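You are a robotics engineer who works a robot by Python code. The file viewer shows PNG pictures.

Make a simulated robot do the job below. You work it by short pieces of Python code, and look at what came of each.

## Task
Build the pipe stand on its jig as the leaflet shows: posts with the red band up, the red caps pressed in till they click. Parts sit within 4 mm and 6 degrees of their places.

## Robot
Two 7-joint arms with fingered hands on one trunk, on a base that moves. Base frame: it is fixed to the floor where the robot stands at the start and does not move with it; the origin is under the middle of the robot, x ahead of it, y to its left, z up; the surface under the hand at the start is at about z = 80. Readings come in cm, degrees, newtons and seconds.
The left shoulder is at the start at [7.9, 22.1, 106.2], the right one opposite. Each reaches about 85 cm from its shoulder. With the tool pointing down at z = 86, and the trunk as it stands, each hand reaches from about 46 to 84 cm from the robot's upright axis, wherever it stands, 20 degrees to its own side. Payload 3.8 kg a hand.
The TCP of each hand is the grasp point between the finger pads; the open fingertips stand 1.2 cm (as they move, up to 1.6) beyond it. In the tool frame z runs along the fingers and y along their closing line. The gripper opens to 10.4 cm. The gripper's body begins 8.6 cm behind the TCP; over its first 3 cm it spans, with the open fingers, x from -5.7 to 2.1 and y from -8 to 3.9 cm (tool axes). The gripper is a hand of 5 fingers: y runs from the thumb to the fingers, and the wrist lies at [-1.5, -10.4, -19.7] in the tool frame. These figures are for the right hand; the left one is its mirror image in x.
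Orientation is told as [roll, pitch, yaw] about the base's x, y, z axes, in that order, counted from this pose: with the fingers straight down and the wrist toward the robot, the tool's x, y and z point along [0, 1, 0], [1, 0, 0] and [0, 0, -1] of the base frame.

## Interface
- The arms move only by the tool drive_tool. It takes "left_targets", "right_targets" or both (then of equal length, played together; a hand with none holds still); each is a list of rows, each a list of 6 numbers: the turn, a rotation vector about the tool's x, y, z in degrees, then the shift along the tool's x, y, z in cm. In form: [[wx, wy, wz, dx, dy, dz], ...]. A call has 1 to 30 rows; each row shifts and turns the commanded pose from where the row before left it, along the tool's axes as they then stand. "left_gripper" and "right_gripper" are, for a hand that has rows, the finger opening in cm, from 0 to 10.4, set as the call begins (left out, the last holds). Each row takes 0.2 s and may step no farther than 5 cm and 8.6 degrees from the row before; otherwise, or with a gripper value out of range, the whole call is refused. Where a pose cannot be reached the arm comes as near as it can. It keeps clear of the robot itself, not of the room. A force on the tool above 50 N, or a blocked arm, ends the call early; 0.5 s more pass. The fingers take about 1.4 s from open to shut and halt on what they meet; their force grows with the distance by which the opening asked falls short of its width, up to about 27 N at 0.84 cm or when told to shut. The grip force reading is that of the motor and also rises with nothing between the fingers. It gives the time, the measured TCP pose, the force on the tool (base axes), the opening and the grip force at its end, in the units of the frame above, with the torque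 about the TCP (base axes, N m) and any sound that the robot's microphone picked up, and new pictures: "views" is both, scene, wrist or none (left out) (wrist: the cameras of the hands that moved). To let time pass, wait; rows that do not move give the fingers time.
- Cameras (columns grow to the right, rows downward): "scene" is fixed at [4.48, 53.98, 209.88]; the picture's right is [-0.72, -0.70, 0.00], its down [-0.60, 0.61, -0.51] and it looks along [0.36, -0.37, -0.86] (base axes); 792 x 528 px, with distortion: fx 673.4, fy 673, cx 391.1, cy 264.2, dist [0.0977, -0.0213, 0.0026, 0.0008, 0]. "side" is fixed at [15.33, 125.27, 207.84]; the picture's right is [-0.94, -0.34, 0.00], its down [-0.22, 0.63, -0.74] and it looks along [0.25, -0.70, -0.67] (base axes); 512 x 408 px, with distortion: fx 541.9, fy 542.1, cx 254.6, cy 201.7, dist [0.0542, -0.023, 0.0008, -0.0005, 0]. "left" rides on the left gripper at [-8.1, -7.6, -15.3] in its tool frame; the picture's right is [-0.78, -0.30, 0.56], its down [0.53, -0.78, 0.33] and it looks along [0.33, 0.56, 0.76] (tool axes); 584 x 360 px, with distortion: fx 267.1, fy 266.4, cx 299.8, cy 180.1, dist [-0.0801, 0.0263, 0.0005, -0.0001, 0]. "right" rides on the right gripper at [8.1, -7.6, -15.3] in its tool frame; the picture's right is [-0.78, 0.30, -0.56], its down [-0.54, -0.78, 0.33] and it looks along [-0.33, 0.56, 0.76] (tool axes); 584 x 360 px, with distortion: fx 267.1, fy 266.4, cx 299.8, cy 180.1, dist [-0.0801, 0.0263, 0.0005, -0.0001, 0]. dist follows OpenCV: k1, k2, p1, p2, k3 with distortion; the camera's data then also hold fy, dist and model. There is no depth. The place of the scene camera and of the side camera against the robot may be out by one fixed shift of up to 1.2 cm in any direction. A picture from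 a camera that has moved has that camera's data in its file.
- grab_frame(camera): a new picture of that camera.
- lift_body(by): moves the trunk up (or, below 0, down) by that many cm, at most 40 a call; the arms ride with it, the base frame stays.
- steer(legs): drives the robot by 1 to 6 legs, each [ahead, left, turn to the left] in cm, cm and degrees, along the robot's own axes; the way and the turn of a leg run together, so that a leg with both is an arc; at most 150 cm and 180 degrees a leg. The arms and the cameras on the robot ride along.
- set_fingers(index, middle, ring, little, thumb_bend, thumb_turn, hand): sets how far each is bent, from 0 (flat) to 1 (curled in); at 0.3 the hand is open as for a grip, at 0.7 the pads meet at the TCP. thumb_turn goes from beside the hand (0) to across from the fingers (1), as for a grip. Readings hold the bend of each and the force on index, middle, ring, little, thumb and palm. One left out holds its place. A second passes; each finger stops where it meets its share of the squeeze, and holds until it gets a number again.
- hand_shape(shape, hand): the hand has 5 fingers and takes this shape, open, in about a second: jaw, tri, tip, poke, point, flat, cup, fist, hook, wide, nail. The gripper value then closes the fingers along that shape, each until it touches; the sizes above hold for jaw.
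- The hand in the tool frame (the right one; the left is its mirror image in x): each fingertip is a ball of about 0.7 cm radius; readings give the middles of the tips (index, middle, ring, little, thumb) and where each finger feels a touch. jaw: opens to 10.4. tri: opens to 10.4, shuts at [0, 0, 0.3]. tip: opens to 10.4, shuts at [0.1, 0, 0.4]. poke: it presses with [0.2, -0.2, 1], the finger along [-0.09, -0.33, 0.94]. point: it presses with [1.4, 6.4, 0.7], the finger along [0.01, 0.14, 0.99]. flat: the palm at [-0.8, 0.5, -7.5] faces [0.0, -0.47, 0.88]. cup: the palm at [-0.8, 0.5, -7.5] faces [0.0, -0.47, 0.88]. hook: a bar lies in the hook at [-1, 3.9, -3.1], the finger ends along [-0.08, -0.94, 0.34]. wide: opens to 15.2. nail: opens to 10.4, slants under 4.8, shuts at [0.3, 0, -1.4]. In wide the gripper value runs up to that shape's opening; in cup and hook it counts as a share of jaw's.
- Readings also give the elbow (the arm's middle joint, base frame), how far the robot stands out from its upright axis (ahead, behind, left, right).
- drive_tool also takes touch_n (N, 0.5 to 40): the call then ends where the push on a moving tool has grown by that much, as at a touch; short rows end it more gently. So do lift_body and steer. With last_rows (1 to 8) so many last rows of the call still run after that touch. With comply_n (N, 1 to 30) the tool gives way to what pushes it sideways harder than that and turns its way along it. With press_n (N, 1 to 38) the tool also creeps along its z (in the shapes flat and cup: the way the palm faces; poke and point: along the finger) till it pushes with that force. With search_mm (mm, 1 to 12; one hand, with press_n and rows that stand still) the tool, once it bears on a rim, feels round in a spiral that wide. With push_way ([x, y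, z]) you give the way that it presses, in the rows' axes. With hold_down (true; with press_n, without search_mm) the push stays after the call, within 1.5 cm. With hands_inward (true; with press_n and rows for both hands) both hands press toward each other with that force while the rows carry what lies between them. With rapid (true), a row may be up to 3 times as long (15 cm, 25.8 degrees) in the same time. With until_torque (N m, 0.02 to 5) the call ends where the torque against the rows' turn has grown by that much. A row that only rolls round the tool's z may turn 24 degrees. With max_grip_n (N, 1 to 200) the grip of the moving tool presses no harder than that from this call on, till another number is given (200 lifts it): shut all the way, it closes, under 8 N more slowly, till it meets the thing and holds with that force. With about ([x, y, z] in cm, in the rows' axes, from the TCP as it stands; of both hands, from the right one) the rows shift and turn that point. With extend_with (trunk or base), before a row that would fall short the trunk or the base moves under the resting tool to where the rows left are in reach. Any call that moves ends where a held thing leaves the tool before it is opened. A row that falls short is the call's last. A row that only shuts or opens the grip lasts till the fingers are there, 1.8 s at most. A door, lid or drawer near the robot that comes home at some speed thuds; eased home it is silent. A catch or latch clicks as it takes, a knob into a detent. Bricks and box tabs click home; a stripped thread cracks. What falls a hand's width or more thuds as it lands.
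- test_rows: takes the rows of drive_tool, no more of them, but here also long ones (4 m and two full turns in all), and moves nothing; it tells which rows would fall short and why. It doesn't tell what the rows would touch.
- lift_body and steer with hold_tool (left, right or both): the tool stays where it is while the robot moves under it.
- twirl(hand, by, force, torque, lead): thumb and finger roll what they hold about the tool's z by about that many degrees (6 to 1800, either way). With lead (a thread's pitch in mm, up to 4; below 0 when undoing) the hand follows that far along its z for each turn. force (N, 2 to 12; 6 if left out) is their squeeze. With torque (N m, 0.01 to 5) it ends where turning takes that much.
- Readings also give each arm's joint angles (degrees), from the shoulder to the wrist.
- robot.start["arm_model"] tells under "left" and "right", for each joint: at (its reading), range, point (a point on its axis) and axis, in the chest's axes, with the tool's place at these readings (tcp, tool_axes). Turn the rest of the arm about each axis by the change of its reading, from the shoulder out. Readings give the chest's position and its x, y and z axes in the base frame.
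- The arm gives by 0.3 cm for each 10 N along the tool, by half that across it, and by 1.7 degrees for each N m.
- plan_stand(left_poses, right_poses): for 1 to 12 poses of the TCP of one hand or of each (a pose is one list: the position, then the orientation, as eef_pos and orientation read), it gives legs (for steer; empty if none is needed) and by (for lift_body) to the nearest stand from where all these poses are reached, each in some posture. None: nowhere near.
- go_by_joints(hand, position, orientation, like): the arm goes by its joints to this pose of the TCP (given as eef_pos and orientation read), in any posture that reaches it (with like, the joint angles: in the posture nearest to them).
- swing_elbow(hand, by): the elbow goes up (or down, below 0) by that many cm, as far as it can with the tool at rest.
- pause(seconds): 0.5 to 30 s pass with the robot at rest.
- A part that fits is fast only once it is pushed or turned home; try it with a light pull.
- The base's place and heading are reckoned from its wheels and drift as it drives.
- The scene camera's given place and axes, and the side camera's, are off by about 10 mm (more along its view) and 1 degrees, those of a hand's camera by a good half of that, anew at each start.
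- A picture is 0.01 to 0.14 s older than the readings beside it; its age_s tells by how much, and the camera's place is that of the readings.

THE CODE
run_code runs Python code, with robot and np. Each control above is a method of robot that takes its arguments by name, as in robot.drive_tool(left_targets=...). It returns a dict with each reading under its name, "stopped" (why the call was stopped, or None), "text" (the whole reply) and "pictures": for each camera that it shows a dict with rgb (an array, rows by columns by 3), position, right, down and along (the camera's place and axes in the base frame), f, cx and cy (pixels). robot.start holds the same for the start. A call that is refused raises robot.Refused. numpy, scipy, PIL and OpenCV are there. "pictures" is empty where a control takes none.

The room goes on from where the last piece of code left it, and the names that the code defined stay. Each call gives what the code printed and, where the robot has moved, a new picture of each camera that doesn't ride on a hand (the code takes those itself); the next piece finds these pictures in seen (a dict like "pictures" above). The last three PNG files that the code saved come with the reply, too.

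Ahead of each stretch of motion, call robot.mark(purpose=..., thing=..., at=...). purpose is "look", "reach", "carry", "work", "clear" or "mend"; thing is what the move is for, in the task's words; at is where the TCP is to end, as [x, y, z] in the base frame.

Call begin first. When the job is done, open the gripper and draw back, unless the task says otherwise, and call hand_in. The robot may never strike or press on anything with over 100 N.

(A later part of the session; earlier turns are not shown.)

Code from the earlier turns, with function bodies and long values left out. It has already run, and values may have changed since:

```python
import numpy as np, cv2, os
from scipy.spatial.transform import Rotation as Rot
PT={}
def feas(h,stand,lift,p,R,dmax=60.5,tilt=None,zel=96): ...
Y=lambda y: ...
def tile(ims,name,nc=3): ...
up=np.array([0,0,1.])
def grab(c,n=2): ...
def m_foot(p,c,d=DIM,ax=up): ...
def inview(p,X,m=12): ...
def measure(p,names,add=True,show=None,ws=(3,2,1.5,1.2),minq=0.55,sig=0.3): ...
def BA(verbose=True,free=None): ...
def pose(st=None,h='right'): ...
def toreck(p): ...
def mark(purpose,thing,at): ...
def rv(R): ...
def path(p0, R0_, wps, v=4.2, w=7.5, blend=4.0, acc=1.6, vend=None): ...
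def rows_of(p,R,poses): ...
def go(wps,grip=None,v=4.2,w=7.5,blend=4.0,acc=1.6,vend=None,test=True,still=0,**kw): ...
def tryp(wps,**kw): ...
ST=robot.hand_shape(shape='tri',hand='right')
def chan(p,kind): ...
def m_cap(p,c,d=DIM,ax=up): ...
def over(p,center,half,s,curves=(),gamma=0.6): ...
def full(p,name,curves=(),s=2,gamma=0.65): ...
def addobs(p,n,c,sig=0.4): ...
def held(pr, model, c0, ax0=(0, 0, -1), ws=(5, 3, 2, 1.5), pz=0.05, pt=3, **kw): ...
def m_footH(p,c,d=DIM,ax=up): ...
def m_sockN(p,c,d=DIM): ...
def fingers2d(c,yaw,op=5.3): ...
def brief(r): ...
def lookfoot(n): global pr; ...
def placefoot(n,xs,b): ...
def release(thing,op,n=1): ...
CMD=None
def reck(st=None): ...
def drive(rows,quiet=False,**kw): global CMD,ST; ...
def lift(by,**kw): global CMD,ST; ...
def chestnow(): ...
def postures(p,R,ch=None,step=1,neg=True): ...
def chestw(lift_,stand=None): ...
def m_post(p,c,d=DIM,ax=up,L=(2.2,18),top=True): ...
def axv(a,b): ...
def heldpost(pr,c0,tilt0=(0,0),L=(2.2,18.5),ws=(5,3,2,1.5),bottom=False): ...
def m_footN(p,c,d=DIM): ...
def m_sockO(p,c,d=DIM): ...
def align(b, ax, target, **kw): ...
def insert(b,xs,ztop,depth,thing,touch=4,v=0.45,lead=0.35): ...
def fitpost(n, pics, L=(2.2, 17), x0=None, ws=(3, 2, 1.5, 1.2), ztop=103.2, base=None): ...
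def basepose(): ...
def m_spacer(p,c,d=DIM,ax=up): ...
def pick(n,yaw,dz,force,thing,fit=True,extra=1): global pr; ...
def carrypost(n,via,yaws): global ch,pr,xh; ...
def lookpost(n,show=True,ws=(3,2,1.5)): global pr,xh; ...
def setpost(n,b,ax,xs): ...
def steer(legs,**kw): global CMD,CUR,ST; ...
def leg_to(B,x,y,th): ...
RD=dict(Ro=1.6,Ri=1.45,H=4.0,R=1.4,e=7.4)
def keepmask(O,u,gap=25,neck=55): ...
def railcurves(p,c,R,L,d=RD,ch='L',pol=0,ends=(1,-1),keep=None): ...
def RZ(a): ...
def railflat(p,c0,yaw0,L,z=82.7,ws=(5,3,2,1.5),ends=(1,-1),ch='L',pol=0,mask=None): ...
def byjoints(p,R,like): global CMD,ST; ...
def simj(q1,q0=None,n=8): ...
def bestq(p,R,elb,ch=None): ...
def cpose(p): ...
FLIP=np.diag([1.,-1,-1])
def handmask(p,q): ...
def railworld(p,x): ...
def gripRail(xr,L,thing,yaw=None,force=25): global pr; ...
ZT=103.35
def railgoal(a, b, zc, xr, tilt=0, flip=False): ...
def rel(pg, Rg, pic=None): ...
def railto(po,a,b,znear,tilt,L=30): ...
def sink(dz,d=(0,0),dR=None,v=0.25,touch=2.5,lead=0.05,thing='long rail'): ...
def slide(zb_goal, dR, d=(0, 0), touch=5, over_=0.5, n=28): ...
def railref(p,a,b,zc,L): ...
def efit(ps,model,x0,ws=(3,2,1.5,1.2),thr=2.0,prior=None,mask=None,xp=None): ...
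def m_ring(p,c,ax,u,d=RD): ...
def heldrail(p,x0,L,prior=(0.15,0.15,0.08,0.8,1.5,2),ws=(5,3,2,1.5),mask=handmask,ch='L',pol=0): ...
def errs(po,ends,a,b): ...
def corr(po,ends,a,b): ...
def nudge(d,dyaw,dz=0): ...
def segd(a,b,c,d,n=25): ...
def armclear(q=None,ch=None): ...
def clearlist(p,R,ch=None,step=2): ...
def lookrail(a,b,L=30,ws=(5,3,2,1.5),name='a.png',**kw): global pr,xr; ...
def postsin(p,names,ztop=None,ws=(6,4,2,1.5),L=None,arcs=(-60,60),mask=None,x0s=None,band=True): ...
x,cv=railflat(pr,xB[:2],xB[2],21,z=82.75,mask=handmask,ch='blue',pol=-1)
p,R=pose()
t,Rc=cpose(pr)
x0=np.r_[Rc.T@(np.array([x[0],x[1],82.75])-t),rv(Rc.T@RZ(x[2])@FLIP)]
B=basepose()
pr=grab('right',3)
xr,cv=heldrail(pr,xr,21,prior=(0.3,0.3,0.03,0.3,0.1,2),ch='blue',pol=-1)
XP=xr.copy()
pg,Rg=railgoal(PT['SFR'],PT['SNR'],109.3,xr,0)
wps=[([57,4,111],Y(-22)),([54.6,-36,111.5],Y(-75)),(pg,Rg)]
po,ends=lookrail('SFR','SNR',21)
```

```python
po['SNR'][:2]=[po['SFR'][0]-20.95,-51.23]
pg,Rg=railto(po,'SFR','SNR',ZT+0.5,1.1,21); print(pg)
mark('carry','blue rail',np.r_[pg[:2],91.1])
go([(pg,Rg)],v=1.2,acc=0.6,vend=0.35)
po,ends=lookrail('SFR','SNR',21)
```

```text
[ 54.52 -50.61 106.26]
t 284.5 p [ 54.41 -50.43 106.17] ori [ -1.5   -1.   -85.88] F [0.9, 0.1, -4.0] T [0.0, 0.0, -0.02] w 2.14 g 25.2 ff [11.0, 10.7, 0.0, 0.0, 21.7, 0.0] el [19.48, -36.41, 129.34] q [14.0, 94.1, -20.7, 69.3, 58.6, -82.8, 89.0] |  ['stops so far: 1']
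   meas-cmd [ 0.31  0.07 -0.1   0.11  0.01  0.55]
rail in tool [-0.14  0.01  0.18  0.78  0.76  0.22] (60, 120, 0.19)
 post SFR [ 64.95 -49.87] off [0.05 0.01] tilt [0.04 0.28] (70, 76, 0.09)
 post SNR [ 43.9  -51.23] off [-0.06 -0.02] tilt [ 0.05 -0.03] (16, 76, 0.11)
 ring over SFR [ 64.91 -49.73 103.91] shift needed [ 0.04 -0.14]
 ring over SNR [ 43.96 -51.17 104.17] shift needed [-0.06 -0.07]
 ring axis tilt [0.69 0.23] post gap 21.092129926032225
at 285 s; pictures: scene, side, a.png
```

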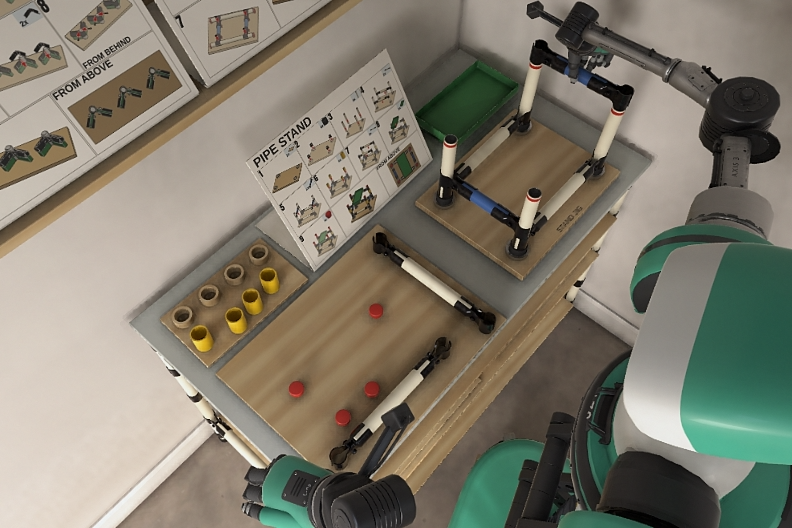

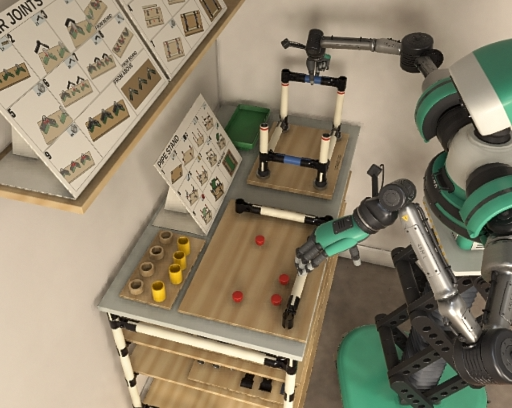

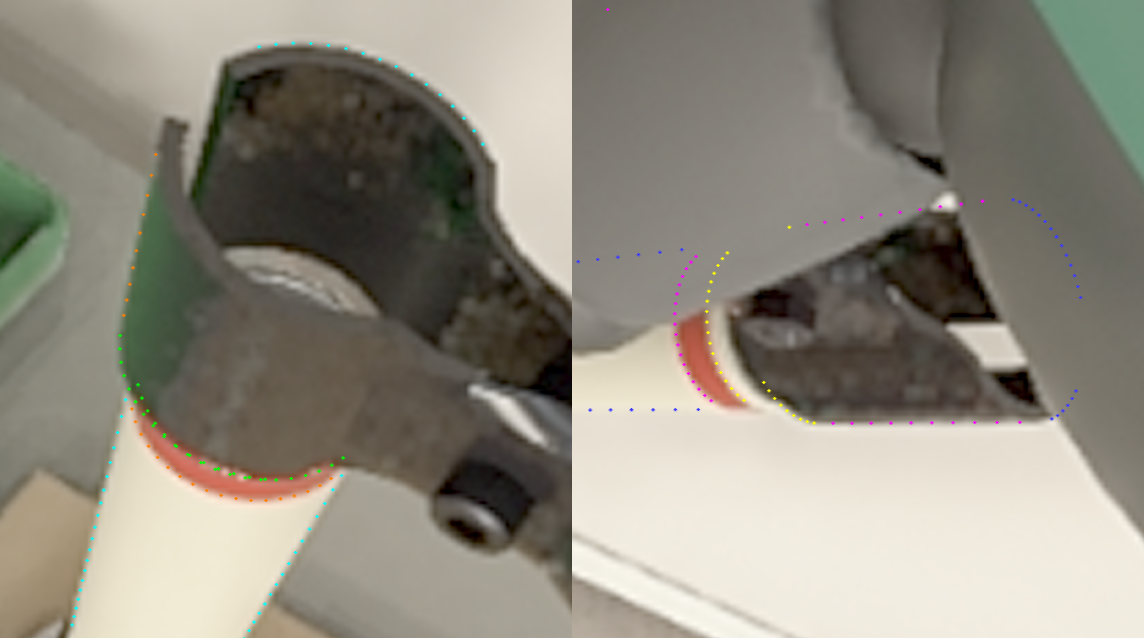

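```python
sink(2.0,(0.0,-0.11),[0,0,0])
po,ends=lookrail('SFR','SNR',21,band=False)
```

```text
t 286.7 p [ 54.52 -50.76 105.66] ori [ -1.5   -0.9  -85.88] F [0.4, -0.3, -3.6] T [-0.01, -0.02, 0.01] w 2.04 g 24.9 ff [12.0, 11.3, 0.0, 0.0, 23.1, 0.0] el [19.47, -36.29, 129.07] q [13.8, 93.3, -20.7, 68.7, 58.0, -82.2, 89.0] | stopped in row 8 (right hand): the force on the tool changed by as much as was asked; the  ['stops so far: 1']
sank 0.5100000000000051
rail in tool [ 0.05 -0.05  0.21  0.91 -0.21 -0.68] (16, 111, 0.26)
 post SFR [ 64.94 -49.9 ] off [ 0.04 -0.02] tilt [0.09 0.12] (34, 40, 0.08)
 post SNR [ 43.91 -51.08] off [-0.04  0.14] tilt [-0.08  0.18] (16, 40, 0.11)
 ring over SFR [ 65.05 -49.66 103.04] shift needed [-0.1  -0.25]
 ring over SNR [ 44.13 -51.38 103.65] shift needed [-0.21  0.3 ]
 ring axis tilt [1.65 0.11] post gap 21.06359564996399
at 287 s; pictures: scene, side, a.png
```

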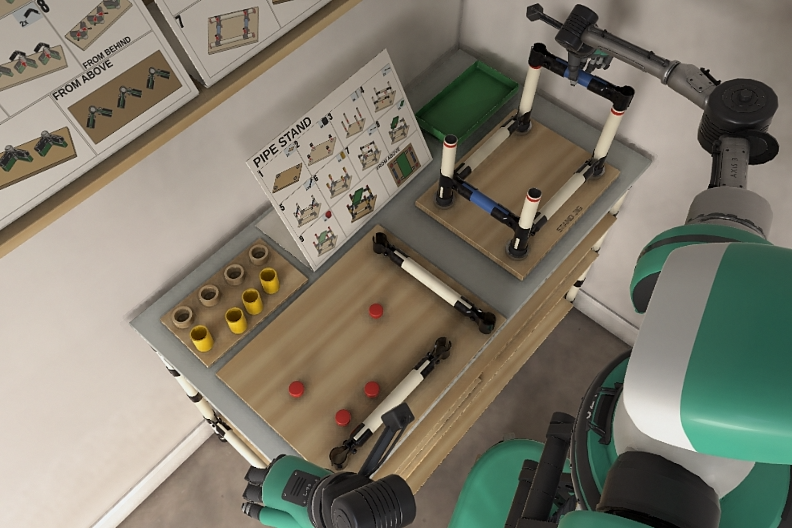

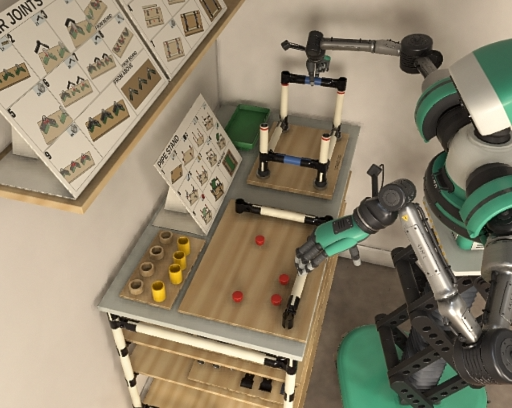

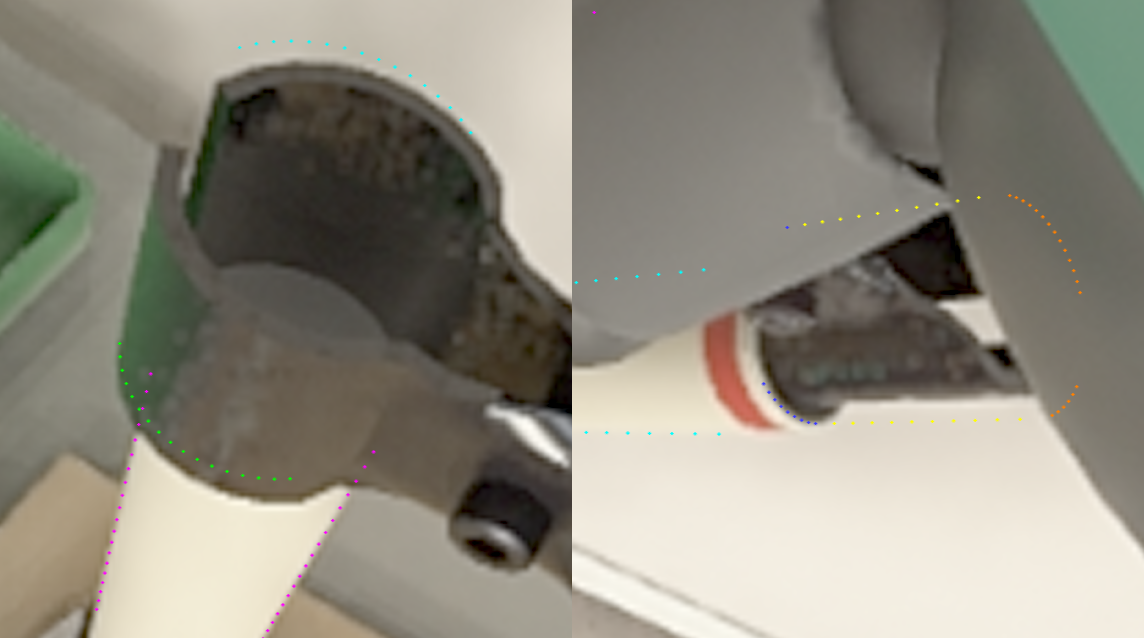

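```python
print(ST['right_fingertips'],ST['right_touch'])
XP0=XP.copy(); XP=None
for x0 in ([-0.1,0,0.2,0.8,0,-3.5],[-0.1,0.2,0.2,0.8,0,-3],[-0.1,0.0,0.2,0.8,-1,-2.5]):
    x1,cv=heldrail(pr,x0,21,prior=(0.3,0.5,0.3,1.5,2.5,4),ws=(8,5,3,2,1.5),ch='blue',pol=-1); print(x1,efit.q)
xr=x1; c,Rr=railworld(pr,xr)
ends=[c+s*21/2*Rr[:,0]-RD['H']/2*Rr[:,2] for s in (1,-1)]
print(ends,po)
tile([over(pr,e+1.0*up,(52,58),5.5,cv,gamma=0.5) for e in ends],'a.png')
full(pr,'b.png',cv)
```

```text
[[0.95, 1.52, 0.44], [-0.83, 1.69, 0.41], [-2.52, -0.5, -6.54], [-3.72, -0.48, -6.95], [-0.06, -1.92, 0.12]] [[0.93, 1.27, 0.28], [-0.91, 1.43, 0.31], None, None, [-0.07, -1.4, 0.21]]
[-0.19  0.    0.28  1.57  1.7  -2.69] (47, 112, 0.09)
[-0.18  0.01  0.28  1.63  1.65 -2.68] (46, 111, 0.09)
[-0.19  0.    0.28  1.57  1.68 -2.69] (47, 112, 0.09)
[array([ 64.84, -49.33, 103.32]), array([ 43.99, -51.78, 103.24])] {'SFR': array([ 64.94, -49.9 ,   0.09,   0.12]), 'SNR': array([ 43.91, -51.08,  -0.08,   0.18])}
at 287 s; pictures: a.png, b.png
```

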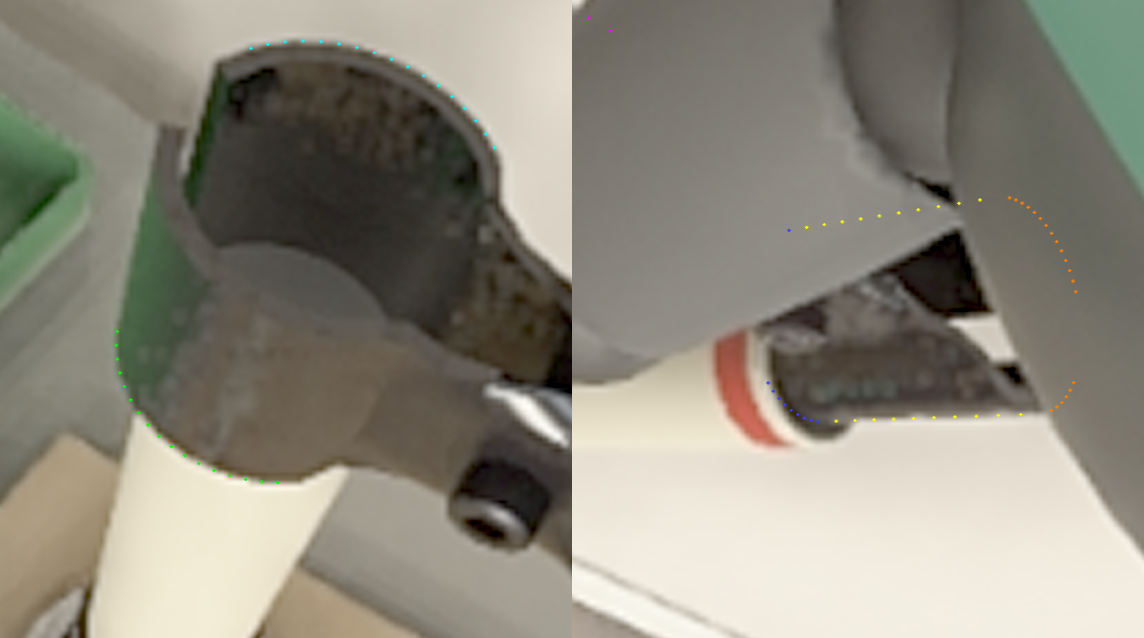

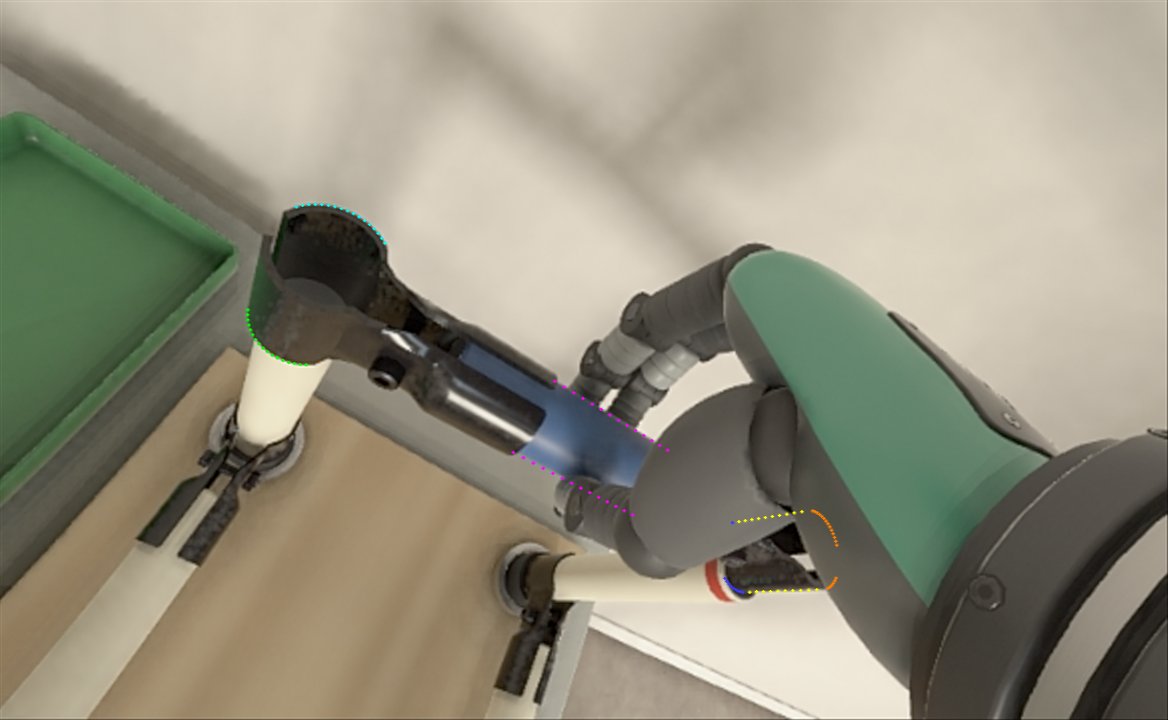

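```python
p,R=pose(); mark('mend','blue rail',p+[0,0,0.5])
D=RZ(-3.1)
go([(p+[0,0,0.3],None),(p+[0,0,0.5],D@R)],v=0.5,w=1.2,acc=0.3,blend=0.2)
XP=None
pr=grab('right',3)
x1,cv=heldrail(pr,xr,21,prior=(0.3,0.5,0.3,1.5,2.5,4),ws=(8,5,3,2,1.5),ch='blue',pol=-1); print(x1,efit.q)
xr=x1; XP=xr.copy()
po,ends=lookrail('SFR','SNR',21); print(ST['right_fingertips'])
```

```text
t 287.9 p [ 54.47 -50.6  106.02] ori [ -1.5   -0.7  -89.18] F [0.0, -0.4, -3.3] T [-0.01, 0.0, 0.02] w 2.02 g 24.7 ff [13.0, 10.5, 0.0, 0.0, 23.3, 0.0] el [20.15, -36.19, 127.2] q [15.8, 89.1, -16.4, 67.0, 52.3, -87.6, 88.7] |  ['stops so far: 1']
   meas-cmd [-0.05  0.16 -0.14  0.2  -0.   -0.2 ]
[-0.21 -0.18 -0.07  1.48  1.95 -1.77] (45, 112, 0.09)
rail in tool [-0.21 -0.18 -0.08  1.45  1.96 -1.79] (45, 112, 0.07)
 post SFR [ 64.83 -49.95] off [-0.07 -0.07] tilt [0.09 0.04] (67, 76, 0.1)
 post SNR [ 43.74 -51.3 ] off [-0.21 -0.08] tilt [ 0.06 -0.2 ] (9, 76, 0.06)
 ring over SFR [ 64.81 -49.92 104.23] shift needed [ 0.02 -0.03]
 ring over SNR [ 43.83 -50.83 104.06] shift needed [-0.09 -0.46]
 ring axis tilt [-0.41 -0.79] post gap 21.136606799165946
[[0.92, 1.68, 0.47], [-0.83, 1.69, 0.41], [-2.52, -0.5, -6.54], [-3.72, -0.48, -6.95], [0.04, -1.94, 0.17]]
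at 288 s; pictures: scene, side, a.png
```

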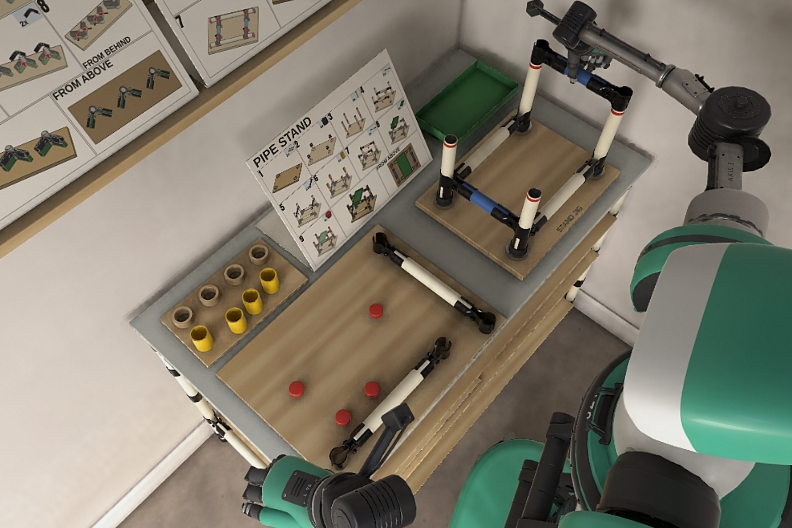

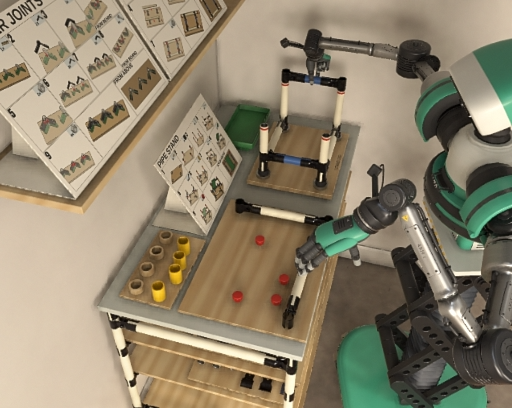

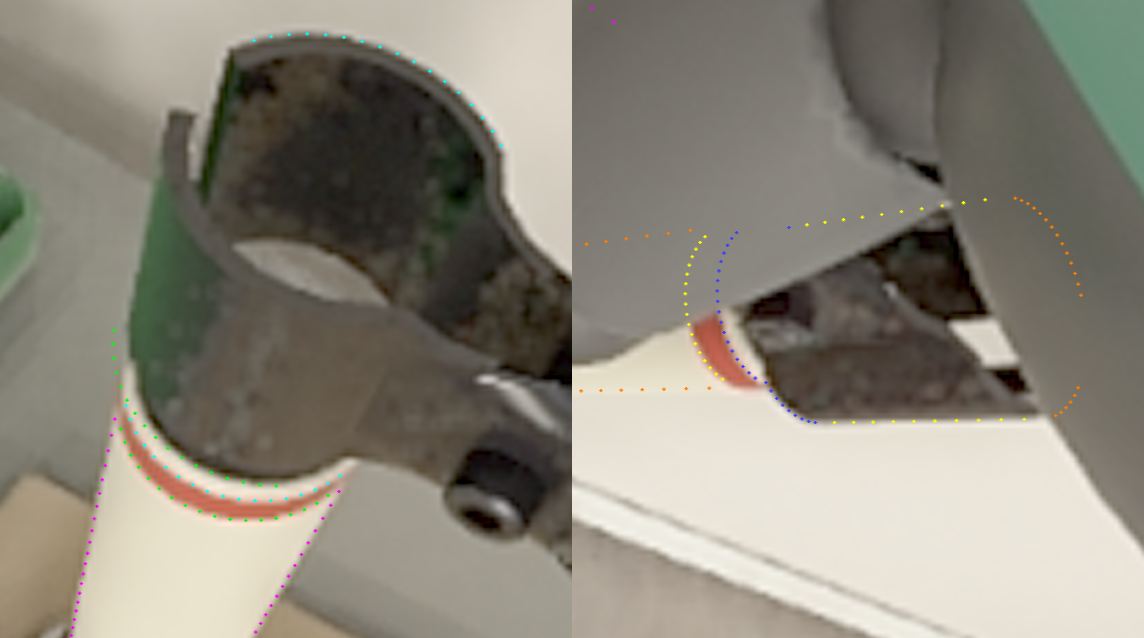

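```python
XP=None
for x0 in (XP0,XP0+[0,0,0,0,0.6,0]):
    x1,cv=heldrail(pr,x0,21,prior=(0.3,0.5,0.3,1.5,2.5,4),ws=(3,2,1.5,1.2),ch='blue',pol=-1); print(x1,efit.q)
xr=x1; XP=xr.copy()
po,ends=lookrail('SFR','SNR',21,ws=(3,2,1.5,1.2))
```

```text
[-0.14 -0.03  0.13  1.03  0.66 -0.82] (50, 120, 0.09)
[-0.14 -0.03  0.12  0.99  0.68 -0.83] (50, 120, 0.09)
rail in tool [-0.14 -0.03  0.12  1.05  0.68 -0.84] (52, 120, 0.1)
 post SFR [ 64.83 -49.95] off [-0.07 -0.07] tilt [0.08 0.04] (67, 76, 0.1)
 post SNR [ 43.75 -51.3 ] off [-0.21 -0.08] tilt [ 0.06 -0.22] (9, 76, 0.06)
 ring over SFR [ 64.84 -50.26 103.79] shift needed [-0.    0.31]
 ring over SNR [ 43.85 -50.83 104.1 ] shift needed [-0.1  -0.47]
 ring axis tilt [ 0.84 -0.35] post gap 21.1302762616327
at 288 s; pictures: a.png
```

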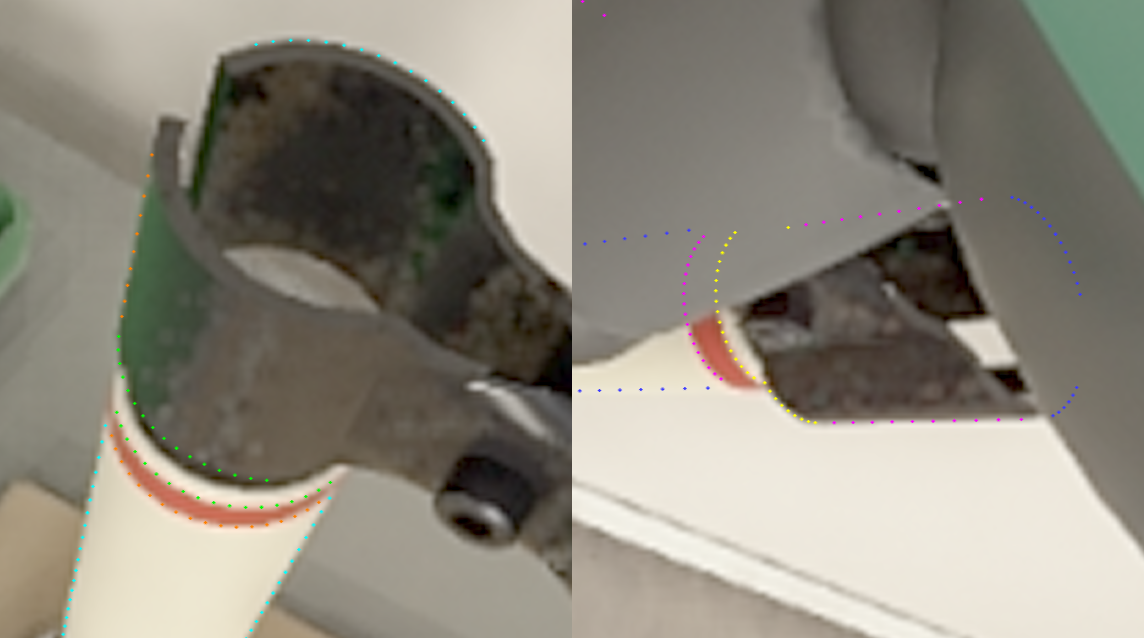

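```python
p,R=pose()
D=Rot.from_rotvec([-0.3,0.3,2.25],degrees=True).as_matrix()
go([(p+[-0.03,-0.08,-0.1],D@R)],v=0.5,w=0.8,acc=0.2,blend=0.2)
po,ends=lookrail('SFR','SNR',21,ws=(3,2,1.5,1.2)); print(ST['right_fingertips'])
```

```text
t 289.2 p [ 54.49 -50.81 106.06] ori [ -1.7   -1.3  -86.98] F [-0.3, 0.0, -4.3] T [-0.01, 0.0, -0.02] w 2.02 g 25.1 ff [12.6, 10.7, 0.0, 0.0, 23.1, 0.1] el [19.88, -36.36, 128.39] q [13.9, 91.9, -18.4, 68.2, 55.5, -84.6, 88.8] |  ['stops so far: 1']
   meas-cmd [ 0.    0.03 -0.   -0.11 -0.12 -0.25]
rail in tool [-0.27  0.01  0.09  1.44  1.64 -1.  ] (25, 112, 0.3)
 post SFR [ 64.79 -49.82] off [-0.11  0.06] tilt [0.02 0.24] (71, 76, 0.1)
 post SNR [ 43.77 -51.18] off [-0.19  0.03] tilt [ 0.07 -0.1 ] (17, 76, 0.06)
 ring over SFR [ 64.67 -49.94 103.85] shift needed [0.12 0.12]
 ring over SNR [ 43.72 -51.37 103.9 ] shift needed [0.05 0.19]
 ring axis tilt [ 0.13 -0.1 ] post gap 21.062954535317747
[[0.83, 1.68, 0.38], [-0.76, 1.67, 0.42], [-2.52, -0.5, -6.54], [-3.72, -0.48, -6.95], [0.04, -1.94, 0.17]]
at 289 s; pictures: scene, side, a.png
```

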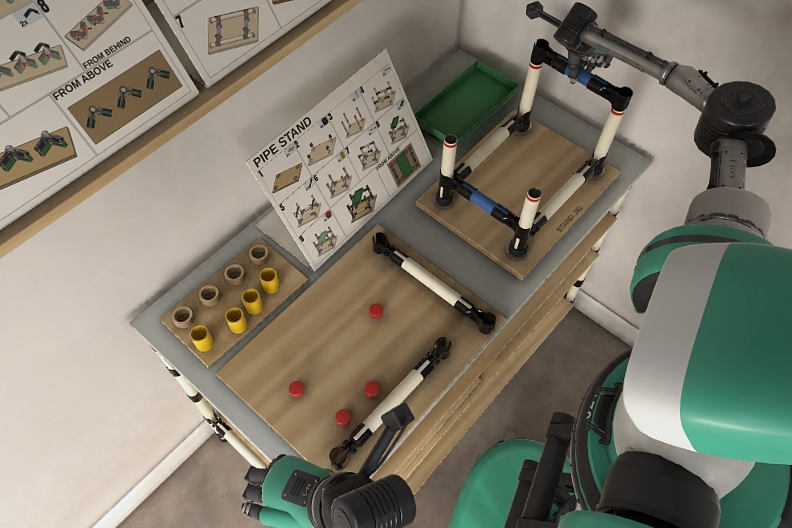

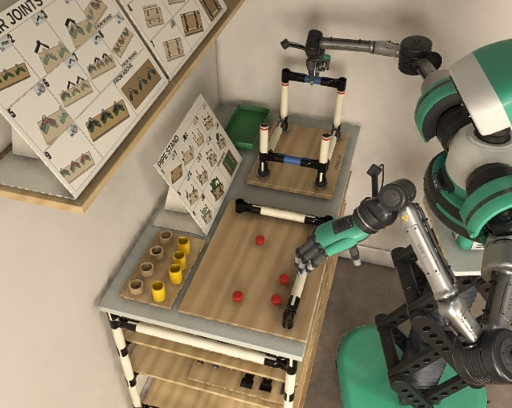

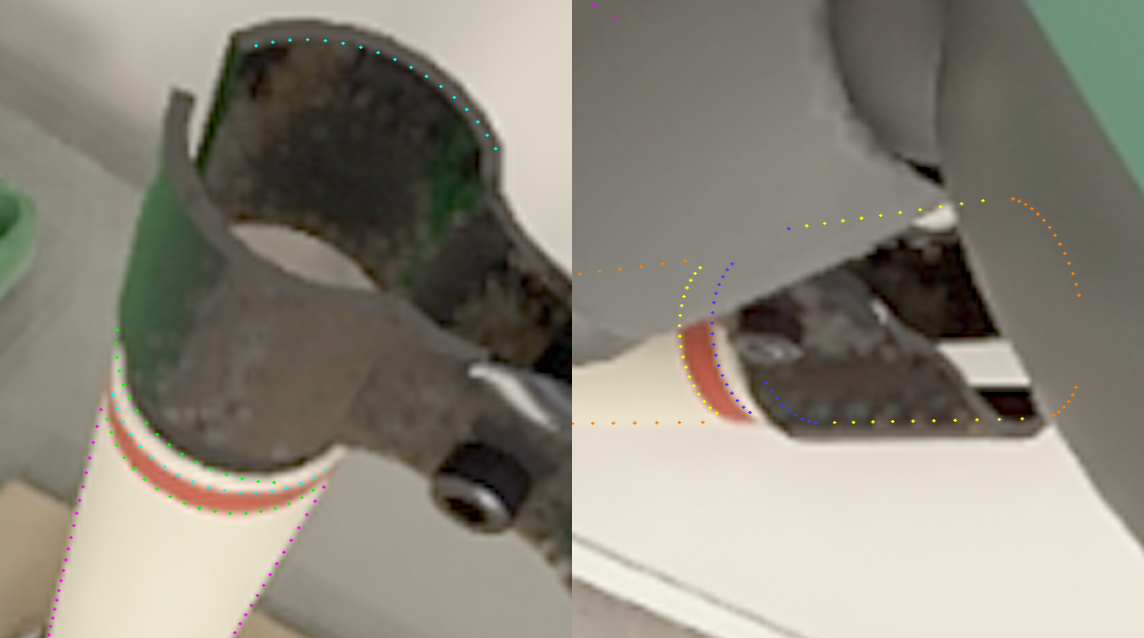

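```python
def multirail(p,L,xp,yaws=(-3,-2,-1,0,1,2,3),**kw):
    global XP
    best=None
    for y in yaws:
        XP=None; x0=np.array(xp,float); x0[5]=y
        x1,cv=heldrail(p,x0,L,prior=(0.15,0.15,0.12,0.8,1.0,4),ws=(3,2,1.5,1.2),**(dict(ch='blue',pol=-1) if L==21 else {})); q=efit.q
        sc=q[0]/(1+3*q[2])
        if best is None or sc>best[0]: best=(sc,x1,cv,q)
    XP=best[1].copy(); return best[1],best[2],best[3]
xp=np.array([-0.14,0,0.15,0.9,0.7,0])
print(multirail(pr,21,xp)[::2])
pics=[]
for k in range(4):
    ST=robot.pause(seconds=0.5); pics.append(grab('right',1)); print(ST['time'] if 'time' in ST else '',ST['right_finger forces'],ST['right_width'],multirail(pics[-1],21,xp)[::2])
```

```text
(array([-0.1 , -0.02,  0.18,  1.58,  1.46,  0.79]), (47, 110, 0.1))
 [12.5, 10.6, 0.0, 0.0, 23.1, 0.0] 2.02 (array([-0.1 , -0.02,  0.19,  1.63,  1.43,  0.83]), (48, 110, 0.11))
 [12.5, 10.6, 0.0, 0.0, 23.1, 0.0] 2.02 (array([-0.1 , -0.02,  0.19,  1.65,  1.42,  0.82]), (47, 110, 0.11))
 [12.6, 10.6, 0.0, 0.1, 23.2, 0.0] 2.02 (array([-0.1 , -0.02,  0.19,  1.67,  1.45,  0.81]), (47, 110, 0.11))
 [12.7, 10.6, 0.0, 0.1, 23.1, 0.1] 2.02 (array([-0.1 , -0.02,  0.19,  1.68,  1.42,  0.83]), (46, 110, 0.11))
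at 291 s; pictures: scene, side
```

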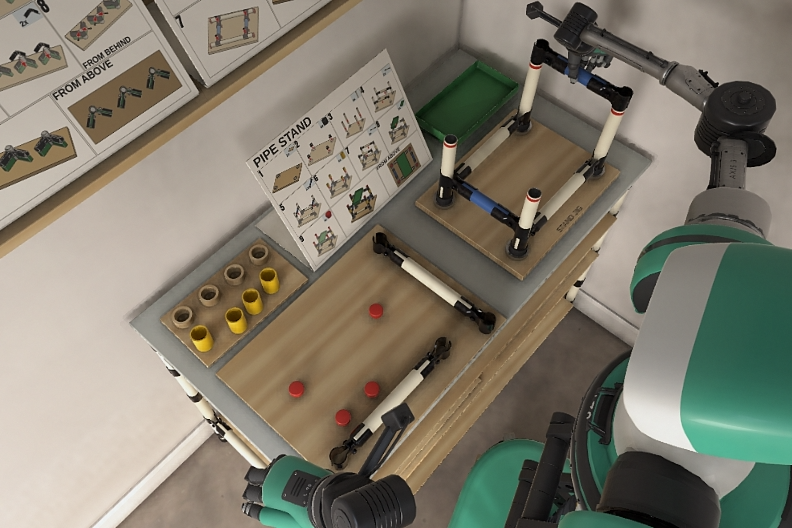

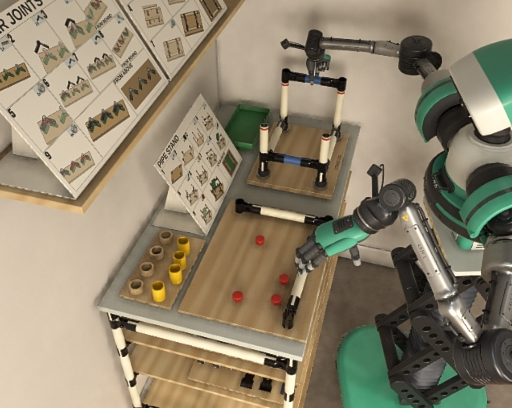

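```python
xr=XP.copy()
po,ends=lookrail('SFR','SNR',21,ws=(3,2,1.5,1.2)); print(pose(),CMD)
```

```text
rail in tool [-0.1  -0.02  0.2   1.95  1.41  0.83] (47, 110, 0.11)
 post SFR [ 64.79 -49.83] off [-0.11  0.05] tilt [0.03 0.27] (71, 76, 0.1)
 post SNR [ 43.74 -51.17] off [-0.21  0.04] tilt [ 0.11 -0.09] (23, 76, 0.11)
 ring over SFR [ 64.82 -50.2  103.69] shift needed [-0.03  0.37]
 ring over SNR [ 43.84 -50.97 103.81] shift needed [-0.09 -0.21]
 ring axis tilt [ 0.37 -0.61] post gap 21.08765079227269
(array([ 54.47, -50.77, 106.04]), array([[ 1.  ,  0.05, -0.03],
       [ 0.05, -1.  , -0.02],
       [-0.03,  0.02, -1.  ]])) (array([ 53.63, -51.58, 106.06]), array([[ 1.  ,  0.04, -0.03],
       [ 0.04, -1.  , -0.02],
       [-0.03,  0.02, -1.  ]]))
at 291 s; pictures: a.png
```

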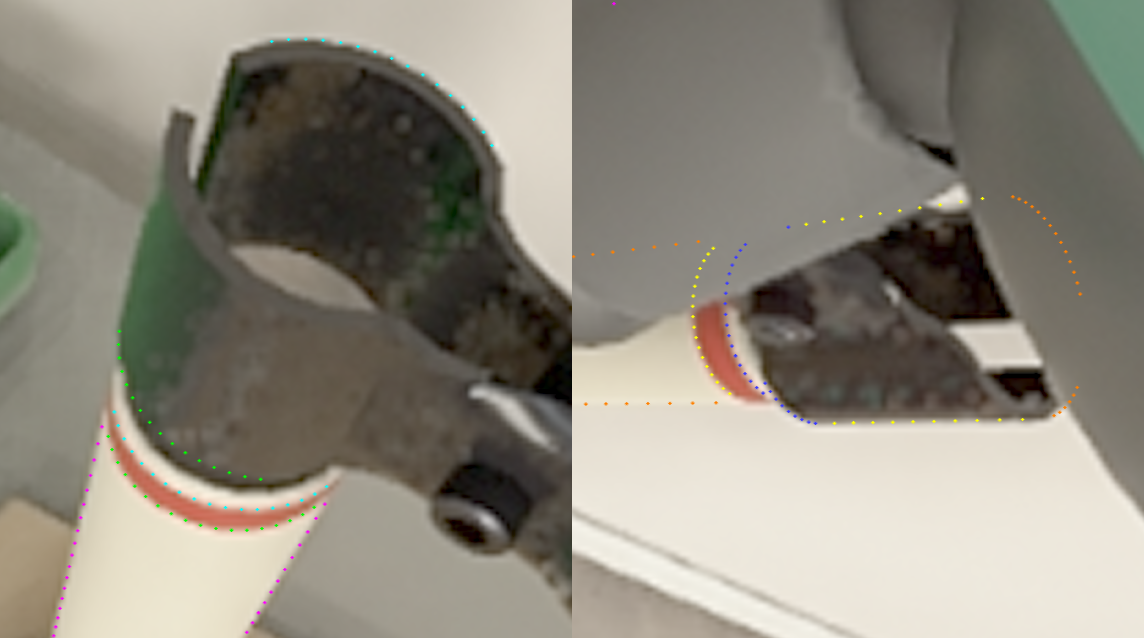

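```python
def about(pt,drv,shift):
    # TCP goal: turn by drv about world point pt (in the frame of the last picture), then shift
    t,Rc=cpose(pr); p,R=pose(); D=Rot.from_rotvec(drv,degrees=True).as_matrix()
    return p+(pt+D@(t-pt)-t)+np.array(shift),D@R
pg,Rg=about(ends[0],[-0.4,2.0,0.3],[-0.03,0.37,-0.05])
mark('mend','blue rail',pg)
go([(pg,Rg)],v=0.15,w=0.4,acc=0.05)
pr=grab('right',3); xr=multirail(pr,21,xr)[0]
po,ends=lookrail('SFR','SNR',21,ws=(3,2,1.5,1.2))
```

```text
t 293.0 p [ 54.47 -50.35 106.17] ori [ -3.6   -1.5  -86.48] F [0.6, -0.1, -3.5] T [-0.02, -0.04, -0.03] w 1.99 g 25.3 ff [12.4, 10.8, 0.1, 0.0, 23.0, 0.0] el [20.31, -35.72, 126.18] q [16.7, 87.5, -15.0, 67.1, 49.3, -89.1, 84.8] |  ['stops so far: 1']
   meas-cmd [-0.07  0.16 -0.2  -0.01 -0.24 -0.1 ]
rail in tool [-0.09 -0.02  0.2   1.63  1.5   0.72] (56, 110, 0.1)
 post SFR [ 64.89 -49.84] off [-0.01  0.04] tilt [0.08 0.41] (66, 76, 0.1)
 post SNR [ 43.87 -51.2 ] off [-0.09  0.01] tilt [ 0.08 -0.19] (11, 76, 0.12)
 ring over SFR [ 64.9  -49.82 103.53] shift needed [-0.01 -0.02]
 ring over SNR [ 43.94 -50.81 104.3 ] shift needed [-0.07 -0.4 ]
 ring axis tilt [ 2.1  -0.07] post gap 21.068820495190387
at 293 s; pictures: scene, side, a.png
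```

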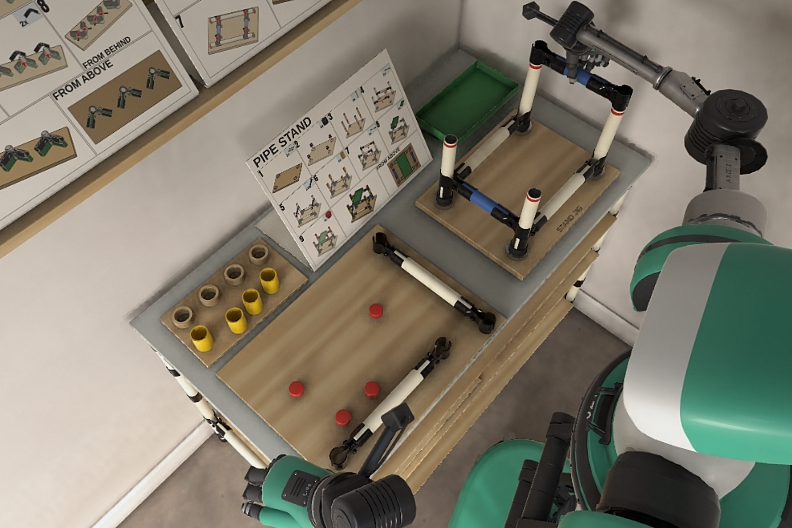

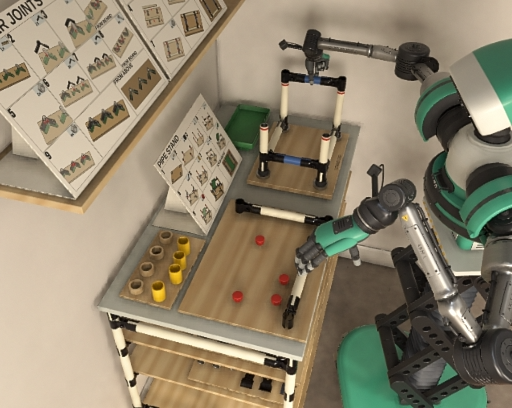

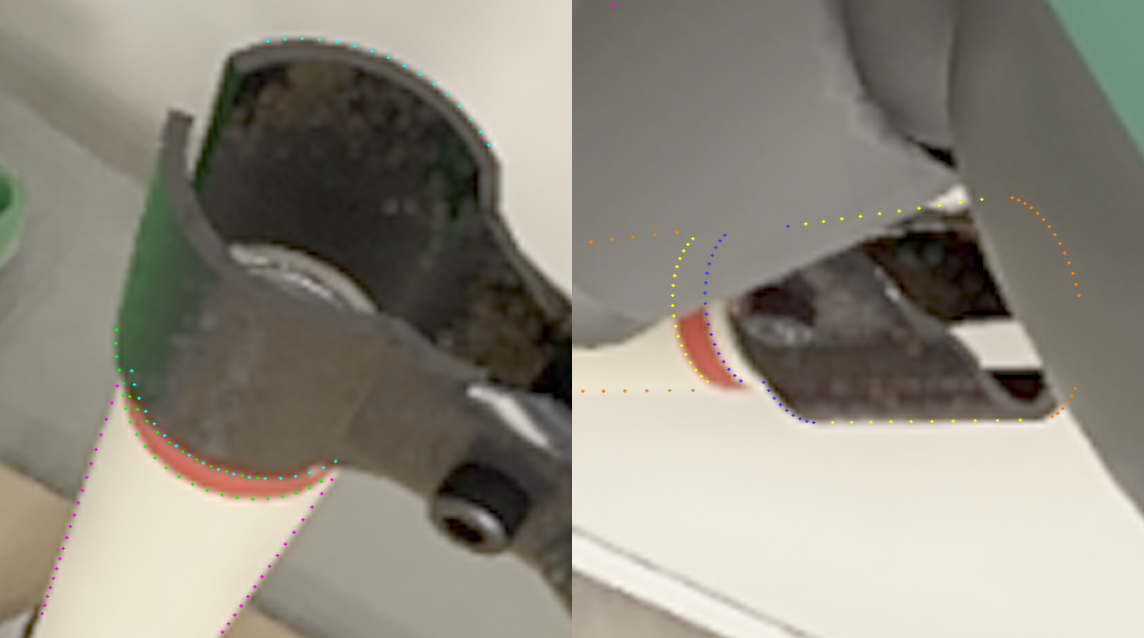

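```python
p,R=pose(); pg,Rg=about(ends[0],[0,0,1.1],[0,0,-0.65])
mark('carry','blue rail',np.r_[pg[:2],91.1])
Dv=rv(Rg@R.T)
poses=[(p-[0,0,z],R) for z in (0.1,0.25,0.4,0.55,0.65)]+[(p+np.r_[(pg-p)[:2]*f,-0.65],Rot.from_rotvec(Dv*f,degrees=True).as_matrix()@R) for f in (0.2,0.5,0.8,1)]
drive(rows_of(p,R,poses),touch_n=2.5)
pr=grab('right',3); xr=multirail(pr,21,xr)[0]
po,ends=lookrail('SFR','SNR',21,ws=(3,2,1.5,1.2),band=False)
```

```text
t 295.1 p [ 54.55 -50.56 105.69] ori [ -4.    -1.6  -85.28] F [1.0, 0.0, -2.7] T [-0.01, -0.01, 0.01] w 1.96 g 25.7 ff [11.4, 11.6, 0.0, 0.0, 23.0, 0.0] el [20.5, -36.05, 126.35] q [16.5, 86.9, -15.2, 66.5, 48.5, -88.1, 83.9] |  ['stops so far: 1']
   meas-cmd [ 0.    0.15 -0.03 -0.14  0.15 -0.01]
rail in tool [-0.1  -0.    0.25  2.22  3.83 -1.48] (51, 110, 0.1)
 post SFR [ 64.92 -49.97] off [ 0.02 -0.08] tilt [0.15 0.16] (35, 40, 0.1)
 post SNR [ 43.93 -51.16] off [-0.02  0.05] tilt [-0.06  0.13] (19, 40, 0.16)
 ring over SFR [ 65.03 -49.54 103.32] shift needed [-0.11 -0.42]
 ring over SNR [ 44.14 -51.72 103.39] shift needed [-0.21  0.56]
 ring axis tilt [ 0.27 -0.54] post gap 21.019539967584628
at 295 s; pictures: scene, side, a.png
```

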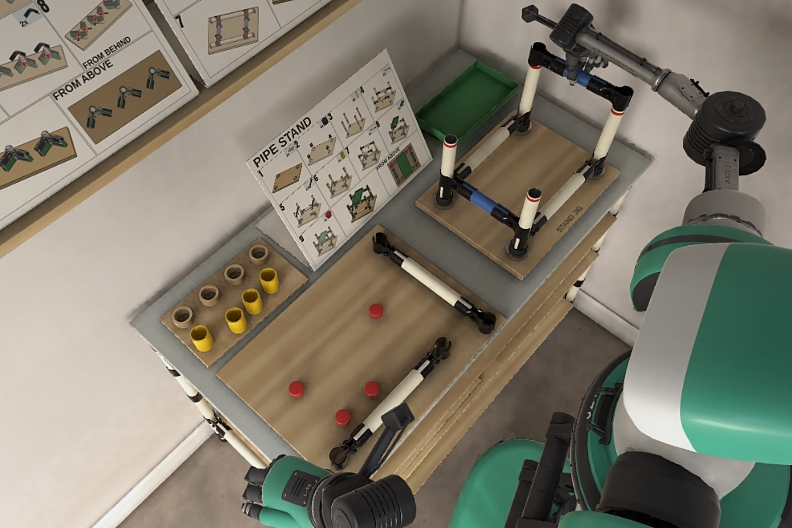

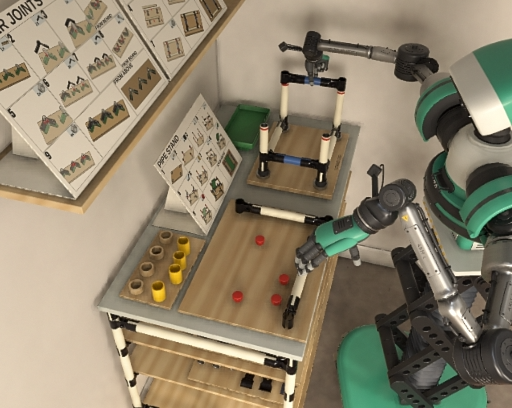

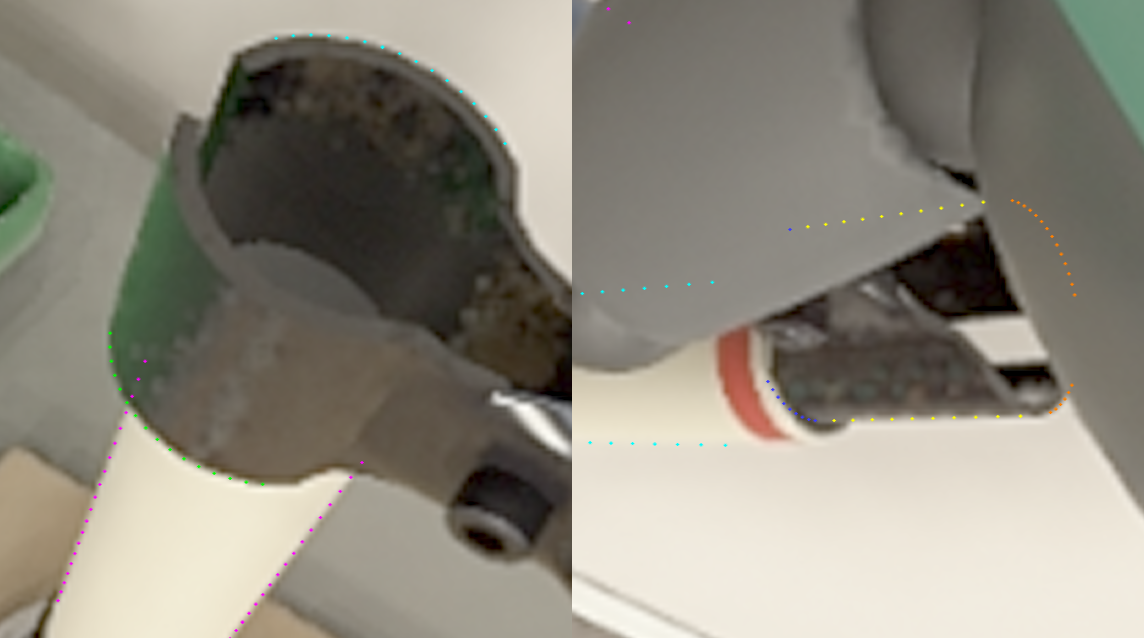

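```python
p,R=pose(); mark('mend','blue rail',p+[0,0,0.5])
D=Rot.from_rotvec([-0.4,-0.6,0],degrees=True).as_matrix()
go([(p+[-0.12,-0.03,0.5],D@R)],v=0.12,w=0.4,acc=0.06,still=2)
pr=grab('right',3); xr=multirail(pr,21,xr)[0]
po,ends=lookrail('SFR','SNR',21,ws=(3,2,1.5,1.2))
```

```text
t 297.1 p [ 54.42 -50.68 106.14] ori [ -3.4   -1.7  -85.38] F [-0.4, 0.3, -3.9] T [0.0, -0.01, -0.04] w 2.0 g 25.2 ff [12.1, 11.2, 0.0, 0.1, 23.2, 0.0] el [19.82, -36.04, 127.89] q [14.0, 90.2, -16.2, 67.8, 52.8, -86.2, 85.8] |  ['stops so far: 1']
   meas-cmd [-0.02  0.06 -0.08  0.21  0.14 -0.09]
rail in tool [-0.04 -0.01  0.47  1.75  2.25  1.  ] (48, 112, 0.09)
 post SFR [ 64.72 -49.81] off [-0.18  0.07] tilt [-0.04  0.48] (69, 76, 0.09)
 post SNR [ 43.75 -51.15] off [-0.21  0.07] tilt [ 0.16 -0.13] (31, 76, 0.16)
 ring over SFR [ 64.75 -50.02 103.26] shift needed [-0.03  0.2 ]
 ring over SNR [ 43.79 -51.28 103.68] shift needed [-0.04  0.13]
 ring axis tilt [1.12 0.1 ] post gap 21.01854842798219
at 297 s; pictures: scene, side, a.png
```

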